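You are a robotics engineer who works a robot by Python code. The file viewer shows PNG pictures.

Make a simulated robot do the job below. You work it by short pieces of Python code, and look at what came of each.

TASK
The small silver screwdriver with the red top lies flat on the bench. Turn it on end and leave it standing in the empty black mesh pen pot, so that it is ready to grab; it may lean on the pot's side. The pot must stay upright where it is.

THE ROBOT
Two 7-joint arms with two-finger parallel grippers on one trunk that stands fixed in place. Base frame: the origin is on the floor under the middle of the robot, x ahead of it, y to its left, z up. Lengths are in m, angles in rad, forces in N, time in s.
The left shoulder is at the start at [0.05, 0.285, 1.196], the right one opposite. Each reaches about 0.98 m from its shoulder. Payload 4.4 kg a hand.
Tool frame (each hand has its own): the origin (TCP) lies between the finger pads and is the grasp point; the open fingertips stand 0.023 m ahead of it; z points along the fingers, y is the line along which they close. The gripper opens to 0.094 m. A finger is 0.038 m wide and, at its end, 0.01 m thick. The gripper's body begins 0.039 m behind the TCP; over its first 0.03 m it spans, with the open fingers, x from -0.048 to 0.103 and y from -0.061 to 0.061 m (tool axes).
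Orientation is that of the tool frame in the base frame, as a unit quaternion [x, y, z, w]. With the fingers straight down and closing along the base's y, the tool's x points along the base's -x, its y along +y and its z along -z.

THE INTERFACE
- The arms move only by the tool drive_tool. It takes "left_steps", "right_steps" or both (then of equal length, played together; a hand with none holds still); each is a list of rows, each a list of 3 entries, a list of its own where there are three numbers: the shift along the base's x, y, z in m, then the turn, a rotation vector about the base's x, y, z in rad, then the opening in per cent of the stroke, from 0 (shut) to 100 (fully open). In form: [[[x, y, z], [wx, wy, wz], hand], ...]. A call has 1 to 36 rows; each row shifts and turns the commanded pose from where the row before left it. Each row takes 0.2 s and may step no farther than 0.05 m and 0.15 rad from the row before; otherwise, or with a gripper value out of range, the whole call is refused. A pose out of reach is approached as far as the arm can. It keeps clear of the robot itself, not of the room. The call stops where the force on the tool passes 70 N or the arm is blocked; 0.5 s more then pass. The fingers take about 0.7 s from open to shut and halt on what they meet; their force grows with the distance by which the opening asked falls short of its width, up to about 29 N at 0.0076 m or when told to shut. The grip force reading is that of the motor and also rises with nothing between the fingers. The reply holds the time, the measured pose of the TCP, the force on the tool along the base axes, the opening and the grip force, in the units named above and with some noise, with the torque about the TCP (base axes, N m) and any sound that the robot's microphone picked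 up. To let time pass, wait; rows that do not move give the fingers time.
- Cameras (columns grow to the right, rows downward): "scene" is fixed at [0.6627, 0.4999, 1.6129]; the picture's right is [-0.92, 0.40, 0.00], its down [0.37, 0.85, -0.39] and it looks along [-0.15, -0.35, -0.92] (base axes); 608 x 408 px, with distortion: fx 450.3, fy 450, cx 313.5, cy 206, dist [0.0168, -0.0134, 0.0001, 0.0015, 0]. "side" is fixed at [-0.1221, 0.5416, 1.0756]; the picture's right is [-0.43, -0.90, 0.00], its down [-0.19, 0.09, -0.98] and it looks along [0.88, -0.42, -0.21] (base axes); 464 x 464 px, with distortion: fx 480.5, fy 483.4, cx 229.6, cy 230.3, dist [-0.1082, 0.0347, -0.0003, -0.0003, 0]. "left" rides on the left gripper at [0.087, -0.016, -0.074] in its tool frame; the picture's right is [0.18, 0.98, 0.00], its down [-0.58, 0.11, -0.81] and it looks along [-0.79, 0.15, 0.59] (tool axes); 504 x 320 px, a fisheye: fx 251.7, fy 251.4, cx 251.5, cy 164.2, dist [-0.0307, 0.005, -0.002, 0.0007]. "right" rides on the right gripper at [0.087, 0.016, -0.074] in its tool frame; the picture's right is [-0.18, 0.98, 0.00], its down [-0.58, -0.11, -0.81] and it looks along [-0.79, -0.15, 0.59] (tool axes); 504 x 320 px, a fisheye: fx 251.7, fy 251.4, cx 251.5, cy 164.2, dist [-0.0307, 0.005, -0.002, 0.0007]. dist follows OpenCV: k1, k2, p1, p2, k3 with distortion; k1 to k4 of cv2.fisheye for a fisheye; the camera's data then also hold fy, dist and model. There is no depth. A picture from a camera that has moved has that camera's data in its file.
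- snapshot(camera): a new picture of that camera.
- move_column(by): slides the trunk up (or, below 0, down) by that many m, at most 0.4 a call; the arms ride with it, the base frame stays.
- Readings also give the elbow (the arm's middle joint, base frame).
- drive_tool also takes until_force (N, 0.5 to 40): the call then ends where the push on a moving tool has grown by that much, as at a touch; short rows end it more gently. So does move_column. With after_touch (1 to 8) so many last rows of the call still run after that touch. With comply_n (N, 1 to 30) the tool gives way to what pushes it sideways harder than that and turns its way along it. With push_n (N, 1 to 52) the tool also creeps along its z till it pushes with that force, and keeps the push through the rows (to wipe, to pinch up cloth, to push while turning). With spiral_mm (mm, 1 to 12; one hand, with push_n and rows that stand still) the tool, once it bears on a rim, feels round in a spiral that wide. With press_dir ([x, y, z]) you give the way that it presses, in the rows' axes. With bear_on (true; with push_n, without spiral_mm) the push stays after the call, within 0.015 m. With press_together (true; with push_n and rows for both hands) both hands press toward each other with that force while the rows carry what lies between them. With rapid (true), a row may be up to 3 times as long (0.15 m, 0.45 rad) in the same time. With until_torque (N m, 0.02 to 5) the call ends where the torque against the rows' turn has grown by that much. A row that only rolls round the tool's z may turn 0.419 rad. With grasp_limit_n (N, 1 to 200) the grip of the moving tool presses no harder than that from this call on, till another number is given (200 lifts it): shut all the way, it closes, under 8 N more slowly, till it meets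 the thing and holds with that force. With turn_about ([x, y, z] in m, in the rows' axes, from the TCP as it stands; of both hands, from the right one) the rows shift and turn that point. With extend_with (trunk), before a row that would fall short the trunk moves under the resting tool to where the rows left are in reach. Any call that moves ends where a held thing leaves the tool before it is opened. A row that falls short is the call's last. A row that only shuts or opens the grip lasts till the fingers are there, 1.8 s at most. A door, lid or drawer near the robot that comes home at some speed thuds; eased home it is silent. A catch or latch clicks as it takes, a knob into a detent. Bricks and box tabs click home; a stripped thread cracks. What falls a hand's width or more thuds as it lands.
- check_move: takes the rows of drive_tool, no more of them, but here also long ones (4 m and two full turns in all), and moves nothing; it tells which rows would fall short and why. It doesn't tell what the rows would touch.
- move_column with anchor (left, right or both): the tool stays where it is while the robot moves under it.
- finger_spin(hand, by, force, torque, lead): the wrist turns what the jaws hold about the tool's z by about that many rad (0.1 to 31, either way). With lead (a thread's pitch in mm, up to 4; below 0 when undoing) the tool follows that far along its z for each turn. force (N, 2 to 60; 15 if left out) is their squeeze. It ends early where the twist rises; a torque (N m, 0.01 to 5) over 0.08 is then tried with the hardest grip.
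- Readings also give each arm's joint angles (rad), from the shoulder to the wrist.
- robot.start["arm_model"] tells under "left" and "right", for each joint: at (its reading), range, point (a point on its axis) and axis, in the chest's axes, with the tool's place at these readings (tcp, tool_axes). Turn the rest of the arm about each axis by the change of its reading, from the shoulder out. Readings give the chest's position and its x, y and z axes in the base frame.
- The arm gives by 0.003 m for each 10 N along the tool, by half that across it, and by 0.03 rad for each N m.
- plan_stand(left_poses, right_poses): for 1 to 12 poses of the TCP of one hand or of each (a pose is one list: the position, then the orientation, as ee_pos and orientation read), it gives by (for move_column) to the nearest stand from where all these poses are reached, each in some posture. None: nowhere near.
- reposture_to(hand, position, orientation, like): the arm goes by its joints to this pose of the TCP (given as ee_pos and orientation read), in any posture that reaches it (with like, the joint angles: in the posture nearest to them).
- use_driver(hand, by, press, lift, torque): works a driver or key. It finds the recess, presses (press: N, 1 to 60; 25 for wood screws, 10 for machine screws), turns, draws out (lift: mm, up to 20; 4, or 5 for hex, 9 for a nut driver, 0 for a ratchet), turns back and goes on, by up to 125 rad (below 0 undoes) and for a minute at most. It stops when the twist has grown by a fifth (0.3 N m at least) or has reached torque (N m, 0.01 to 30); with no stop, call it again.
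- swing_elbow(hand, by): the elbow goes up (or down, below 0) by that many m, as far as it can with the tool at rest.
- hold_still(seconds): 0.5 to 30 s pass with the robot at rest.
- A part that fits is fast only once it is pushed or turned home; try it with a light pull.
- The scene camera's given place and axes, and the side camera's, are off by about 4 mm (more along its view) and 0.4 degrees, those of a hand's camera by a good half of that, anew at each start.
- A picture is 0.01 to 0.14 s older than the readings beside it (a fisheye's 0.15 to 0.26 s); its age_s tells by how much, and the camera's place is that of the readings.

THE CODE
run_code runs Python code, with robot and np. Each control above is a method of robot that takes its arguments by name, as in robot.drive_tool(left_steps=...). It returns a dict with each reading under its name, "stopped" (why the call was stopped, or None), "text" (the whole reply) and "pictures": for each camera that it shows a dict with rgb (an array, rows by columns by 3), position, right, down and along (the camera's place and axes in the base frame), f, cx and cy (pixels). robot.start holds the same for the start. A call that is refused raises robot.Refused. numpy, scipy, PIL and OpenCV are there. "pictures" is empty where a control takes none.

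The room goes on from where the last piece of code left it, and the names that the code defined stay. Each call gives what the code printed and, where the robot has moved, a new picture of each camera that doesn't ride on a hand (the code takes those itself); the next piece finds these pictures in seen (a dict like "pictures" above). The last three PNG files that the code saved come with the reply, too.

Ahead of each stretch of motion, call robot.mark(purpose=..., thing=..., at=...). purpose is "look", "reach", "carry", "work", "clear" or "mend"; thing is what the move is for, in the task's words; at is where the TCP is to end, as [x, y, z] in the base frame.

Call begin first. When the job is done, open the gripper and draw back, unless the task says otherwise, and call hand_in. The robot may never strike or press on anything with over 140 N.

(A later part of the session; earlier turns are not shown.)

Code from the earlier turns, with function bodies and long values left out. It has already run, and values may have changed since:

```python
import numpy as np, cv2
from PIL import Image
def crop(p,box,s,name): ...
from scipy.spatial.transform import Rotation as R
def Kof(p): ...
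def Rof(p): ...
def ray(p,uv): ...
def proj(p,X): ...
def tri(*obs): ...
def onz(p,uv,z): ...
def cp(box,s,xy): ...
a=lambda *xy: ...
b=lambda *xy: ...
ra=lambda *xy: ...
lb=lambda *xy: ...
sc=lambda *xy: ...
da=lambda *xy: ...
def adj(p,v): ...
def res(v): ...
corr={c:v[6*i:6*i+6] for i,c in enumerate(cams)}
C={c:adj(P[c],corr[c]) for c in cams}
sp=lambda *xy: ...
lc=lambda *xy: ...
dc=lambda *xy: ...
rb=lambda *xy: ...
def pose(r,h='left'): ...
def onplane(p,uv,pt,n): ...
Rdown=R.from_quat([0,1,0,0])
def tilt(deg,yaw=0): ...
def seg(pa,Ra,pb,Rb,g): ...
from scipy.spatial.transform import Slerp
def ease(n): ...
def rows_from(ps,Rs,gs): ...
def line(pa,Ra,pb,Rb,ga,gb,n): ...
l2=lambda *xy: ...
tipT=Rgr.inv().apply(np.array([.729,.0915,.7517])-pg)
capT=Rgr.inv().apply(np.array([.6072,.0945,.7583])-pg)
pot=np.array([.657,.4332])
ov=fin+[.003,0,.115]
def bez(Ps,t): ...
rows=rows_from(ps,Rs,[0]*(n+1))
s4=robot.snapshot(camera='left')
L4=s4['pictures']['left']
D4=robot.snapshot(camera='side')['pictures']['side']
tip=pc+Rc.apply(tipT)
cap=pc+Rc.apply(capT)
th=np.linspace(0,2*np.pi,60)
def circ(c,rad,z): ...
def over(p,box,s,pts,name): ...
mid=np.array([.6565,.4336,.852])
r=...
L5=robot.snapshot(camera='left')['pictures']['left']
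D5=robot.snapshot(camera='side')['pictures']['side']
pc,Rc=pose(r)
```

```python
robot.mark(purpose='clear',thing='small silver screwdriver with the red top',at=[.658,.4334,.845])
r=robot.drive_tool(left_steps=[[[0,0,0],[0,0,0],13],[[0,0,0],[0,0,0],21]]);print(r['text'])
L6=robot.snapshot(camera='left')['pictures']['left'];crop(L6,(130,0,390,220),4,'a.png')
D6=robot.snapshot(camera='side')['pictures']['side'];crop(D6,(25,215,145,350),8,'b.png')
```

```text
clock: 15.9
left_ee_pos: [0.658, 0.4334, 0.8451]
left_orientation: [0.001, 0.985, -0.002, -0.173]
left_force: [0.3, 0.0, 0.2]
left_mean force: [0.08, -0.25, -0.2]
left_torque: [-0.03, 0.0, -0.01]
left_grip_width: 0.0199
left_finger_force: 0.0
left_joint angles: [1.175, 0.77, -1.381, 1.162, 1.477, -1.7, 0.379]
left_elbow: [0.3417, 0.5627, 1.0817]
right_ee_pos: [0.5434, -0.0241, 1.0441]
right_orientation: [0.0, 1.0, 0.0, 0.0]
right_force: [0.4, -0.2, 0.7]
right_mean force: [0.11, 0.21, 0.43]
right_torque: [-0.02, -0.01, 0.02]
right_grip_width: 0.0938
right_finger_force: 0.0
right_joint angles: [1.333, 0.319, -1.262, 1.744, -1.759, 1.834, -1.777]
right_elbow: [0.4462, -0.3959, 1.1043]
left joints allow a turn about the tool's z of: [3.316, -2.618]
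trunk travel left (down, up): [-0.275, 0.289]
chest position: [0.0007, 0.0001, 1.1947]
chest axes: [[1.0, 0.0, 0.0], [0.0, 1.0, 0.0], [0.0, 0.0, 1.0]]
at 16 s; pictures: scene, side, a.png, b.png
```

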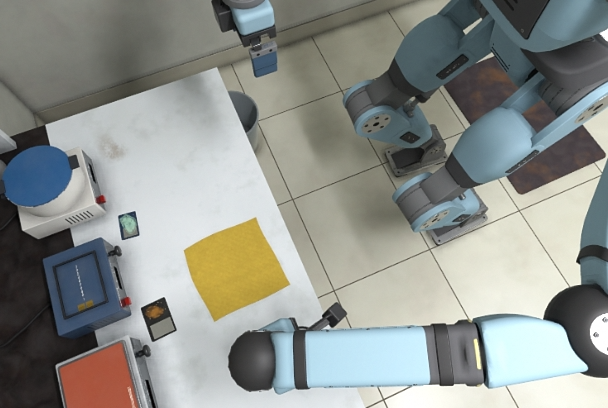

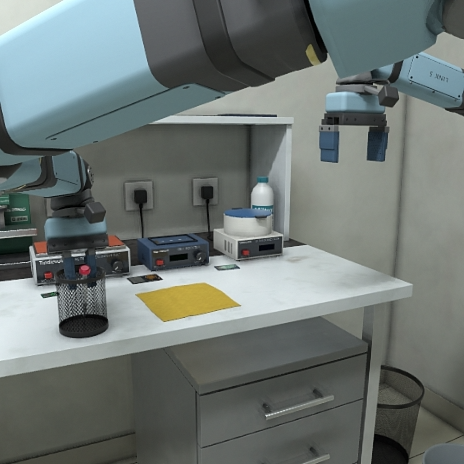

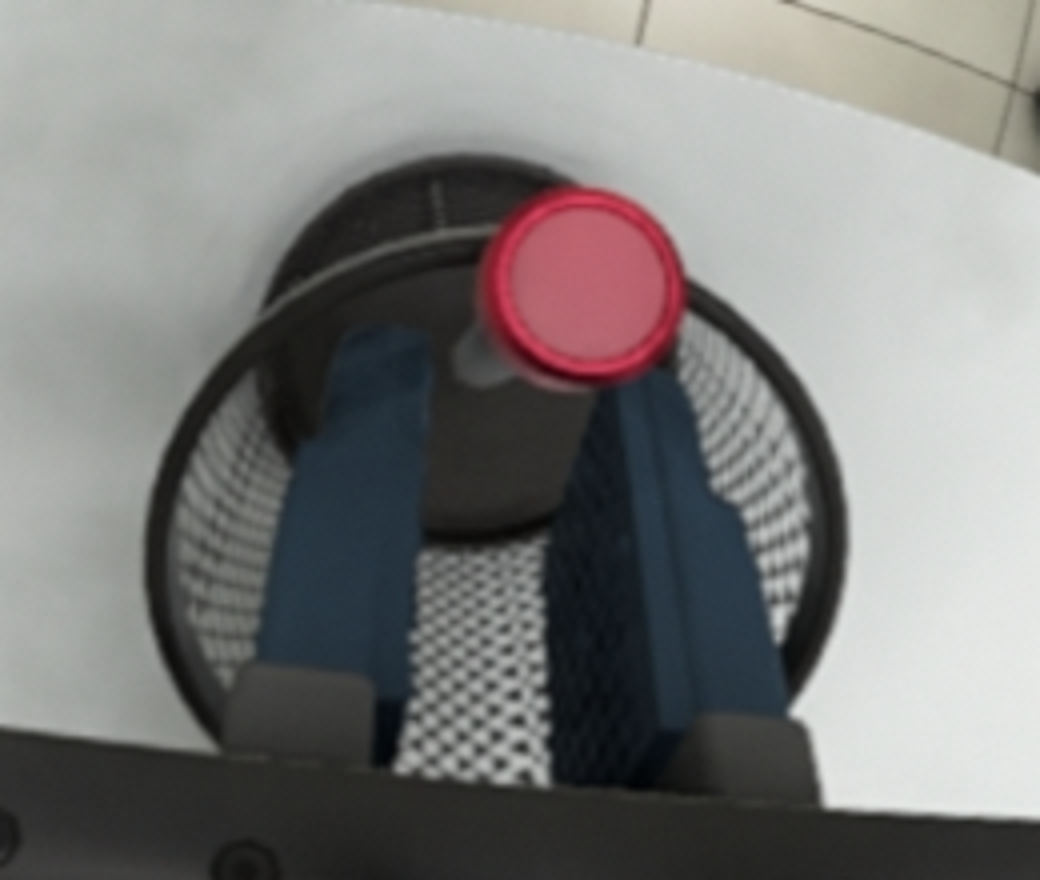

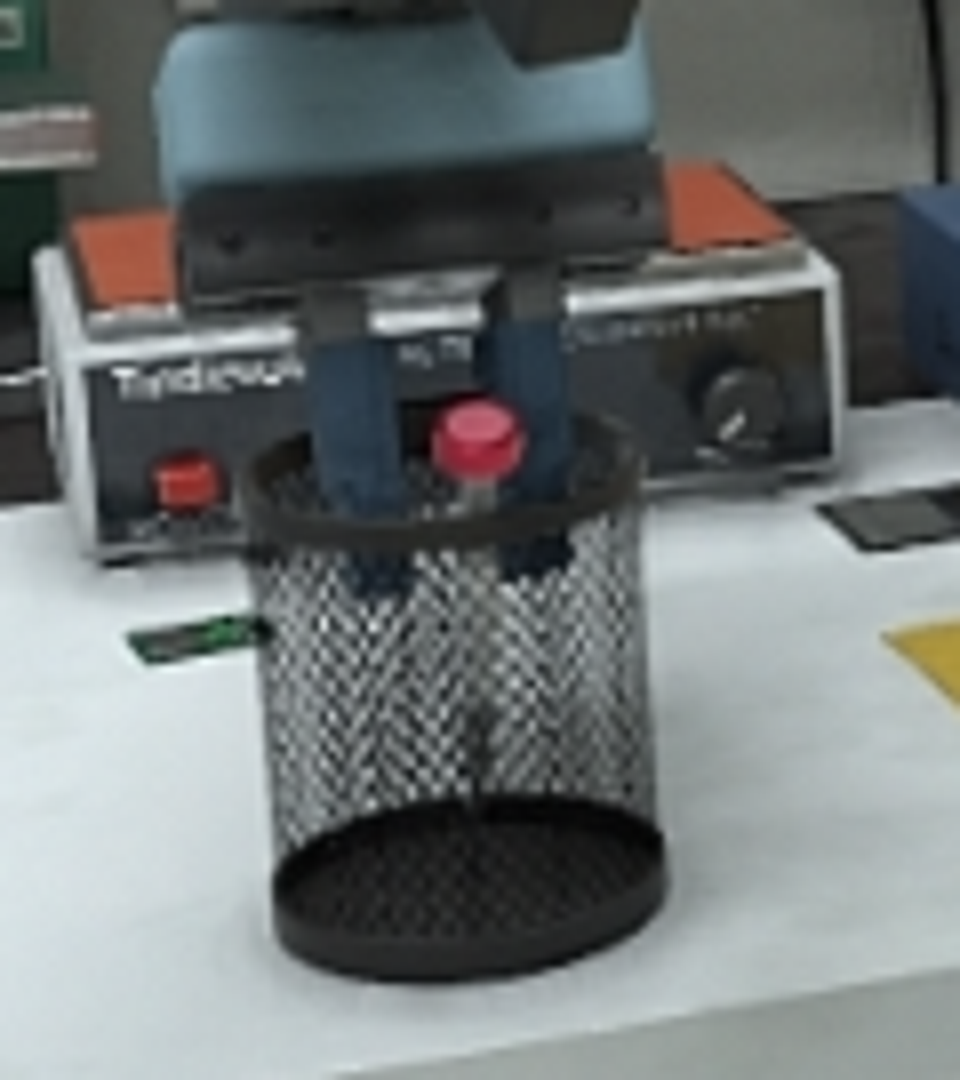

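```python
pc,Rc=pose(r);end=np.array([.57,.425,1.02]);n=12;e=ease(n)
ps=[bez([pc,pc+[.015,0,.08],pc+[.005,0,.16],end],t) for t in e]
sl=Slerp([0,1],R.concatenate([Rc,Rdown]));Rs=[sl(t) for t in np.clip((e-.15)/.85,0,1)]
gs=[21+79*float(np.clip((p_[2]-.91)/.09,0,1)) for p_ in ps]
rows=rows_from(ps,Rs,gs)
for p_,R_,g in zip(ps,Rs,gs): print(p_.round(3),(p_+R_.apply([.019,0,.023])).round(3),(p_+R_.apply([-.019,0,.023])).round(3),round(g))
ck=robot.check_move(left_steps=rows)['text'];print(ck)
if ck.startswith('every row'):
    robot.mark(purpose='clear',thing='small silver screwdriver with the red top',at=end.tolist())
    r=robot.drive_tool(left_steps=rows);print(r['text'])
    L7=robot.snapshot(camera='left')['pictures']['left'];crop(L7,(160,60,340,200),6,'a.png')
    D7=robot.snapshot(camera='side')['pictures']['side'];crop(D7,(35,250,135,350),9,'b.png')
```

```text
rows 12 max step 0.02713967585263234 0.05294386991954026
[0.658 0.433 0.845] [0.632 0.433 0.83 ] [0.668 0.433 0.817] 21
[0.659 0.433 0.849] [0.633 0.433 0.834] [0.669 0.433 0.821] 21
[0.661 0.433 0.861] [0.635 0.433 0.846] [0.671 0.433 0.833] 21
[0.663 0.433 0.88 ] [0.637 0.433 0.865] [0.673 0.433 0.852] 21
[0.664 0.433 0.904] [0.639 0.433 0.888] [0.675 0.433 0.876] 21
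[0.661 0.433 0.931] [0.637 0.433 0.913] [0.674 0.433 0.904] 39
[0.655 0.432 0.957] [0.631 0.432 0.938] [0.668 0.432 0.931] 62
[0.642 0.431 0.98 ] [0.62  0.431 0.96 ] [0.657 0.431 0.954] 82
[0.625 0.43  0.998] [0.604 0.43  0.977] [0.642 0.43  0.973] 98
[0.606 0.428 1.009] [0.585 0.428 0.988] [0.623 0.428 0.985] 100
[0.588 0.427 1.016] [0.568 0.427 0.994] [0.606 0.427 0.993] 100
[0.575 0.425 1.019] [0.556 0.425 0.996] [0.594 0.425 0.996] 100
[0.57  0.425 1.02 ] [0.551 0.425 0.997] [0.589 0.425 0.997] 100
every row is in reach
clock: 18.7
left_ee_pos: [0.5677, 0.4237, 1.0204]
left_orientation: [0.002, 1.0, 0.003, -0.001]
left_force: [-1.0, 0.8, -0.1]
left_torque: [0.01, -0.01, -0.01]
left_grip_width: 0.0916
left_finger_force: 0.0
left_joint angles: [1.267, 1.115, -1.225, 1.813, 1.454, -1.676, 0.665]
left_elbow: [0.246, 0.6525, 1.1444]
right_ee_pos: [0.5435, -0.0241, 1.044]
right_orientation: [0.0, 1.0, 0.0, 0.0]
right_force: [-0.7, 0.5, -0.4]
right_torque: [0.01, -0.02, -0.01]
right_grip_width: 0.0938
right_finger_force: 0.1
right_joint angles: [1.33, 0.319, -1.264, 1.744, -1.763, 1.831, -1.777]
right_elbow: [0.4464, -0.401, 1.1069]
left joints allow a turn about the tool's z of: [3.665, -2.269]
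trunk travel left (down, up): [-0.275, 0.289]
chest position: [0.0001, -0.0006, 1.197]
chest axes: [[1.0, 0.0, -0.0002], [0.0, 1.0, 0.0], [0.0002, 0.0, 1.0]]
at 19 s; pictures: scene, side, a.png, b.png
```

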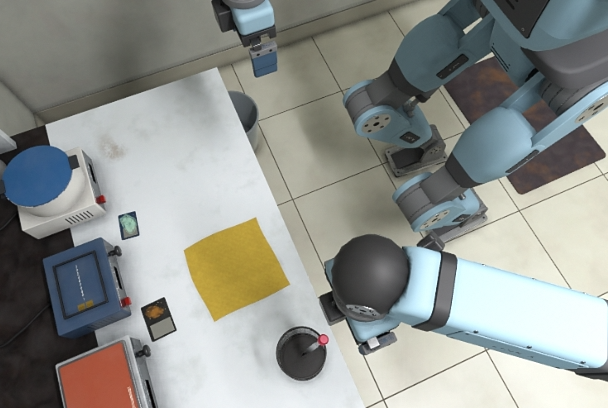

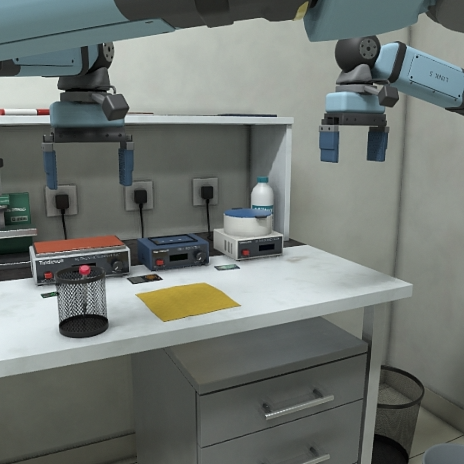

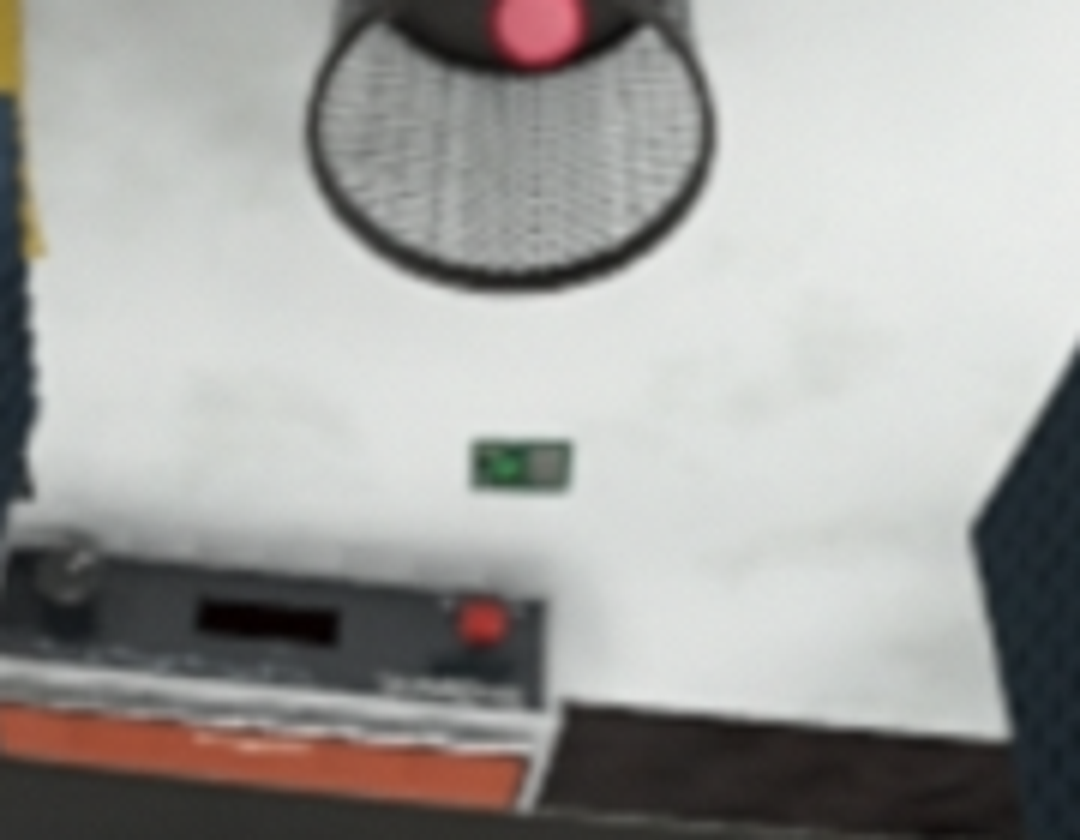

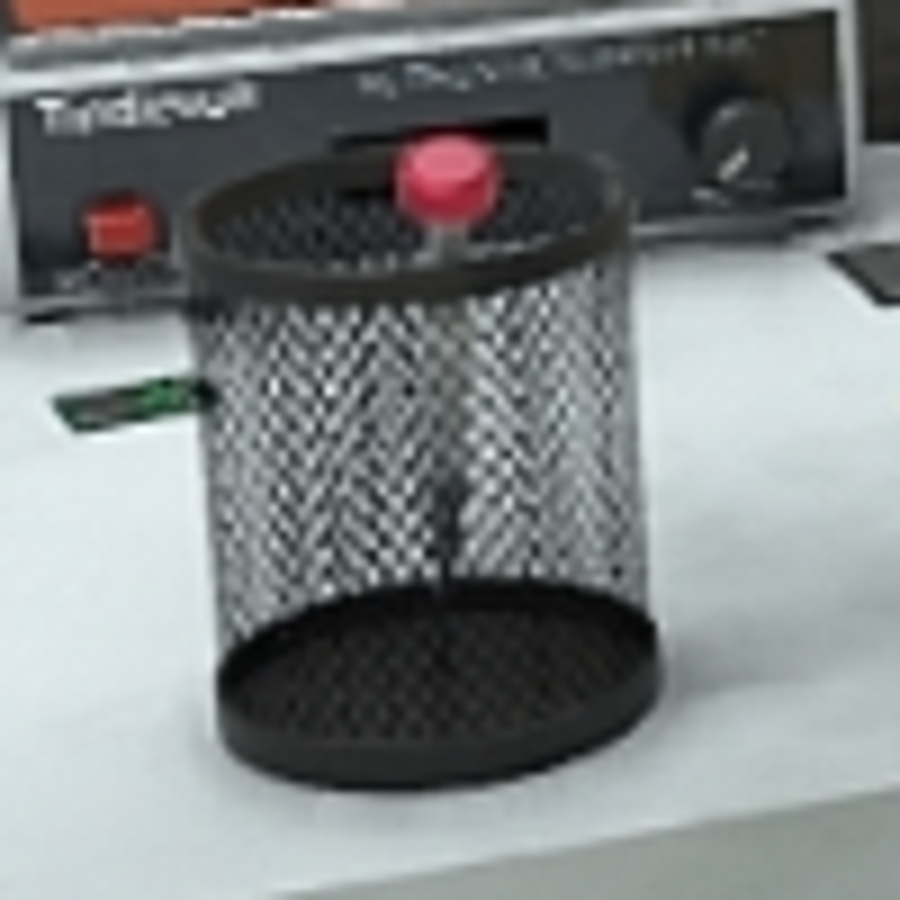

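```python
def redc(p,box):
    im=p['rgb'][box[1]:box[3],box[0]:box[2]].astype(float);m=(im[...,0]-im[...,1]>50);ys,xs=np.nonzero(m);return (xs.mean()+box[0],ys.mean()+box[1])
S8=robot.snapshot(camera='scene')['pictures']['scene'];D8=robot.snapshot(camera='side')['pictures']['side']
for d in (D6,D7,D8): print(redc(d,(72,258,100,282)))
print('cap',tri((C['scene'],redc(S8,(305,325,340,355))),(C['side'],redc(D8,(72,258,100,282)))))
over(adj(S8,corr['scene']),(260,310,340,395),10,[(circ(pot,.041,.847),(255,255,0))],'a.png')
```

```text
(np.float64(84.38271604938272), np.float64(269.6296296296296))
(np.float64(84.12903225806451), np.float64(269.38709677419354))
(np.float64(84.15217391304348), np.float64(269.3369565217391))
cap (array([0.6171, 0.4315, 0.8621]), [0.0001, 0.0001])
at 19 s; pictures: a.png
```

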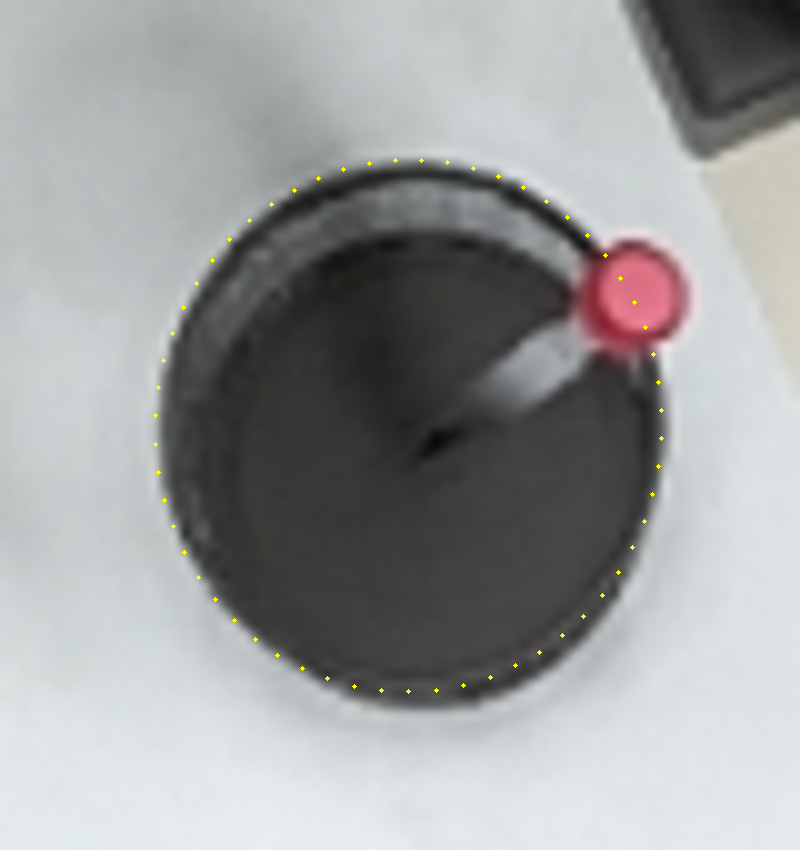

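Request:
hand_in()

```text
Handed in.
```

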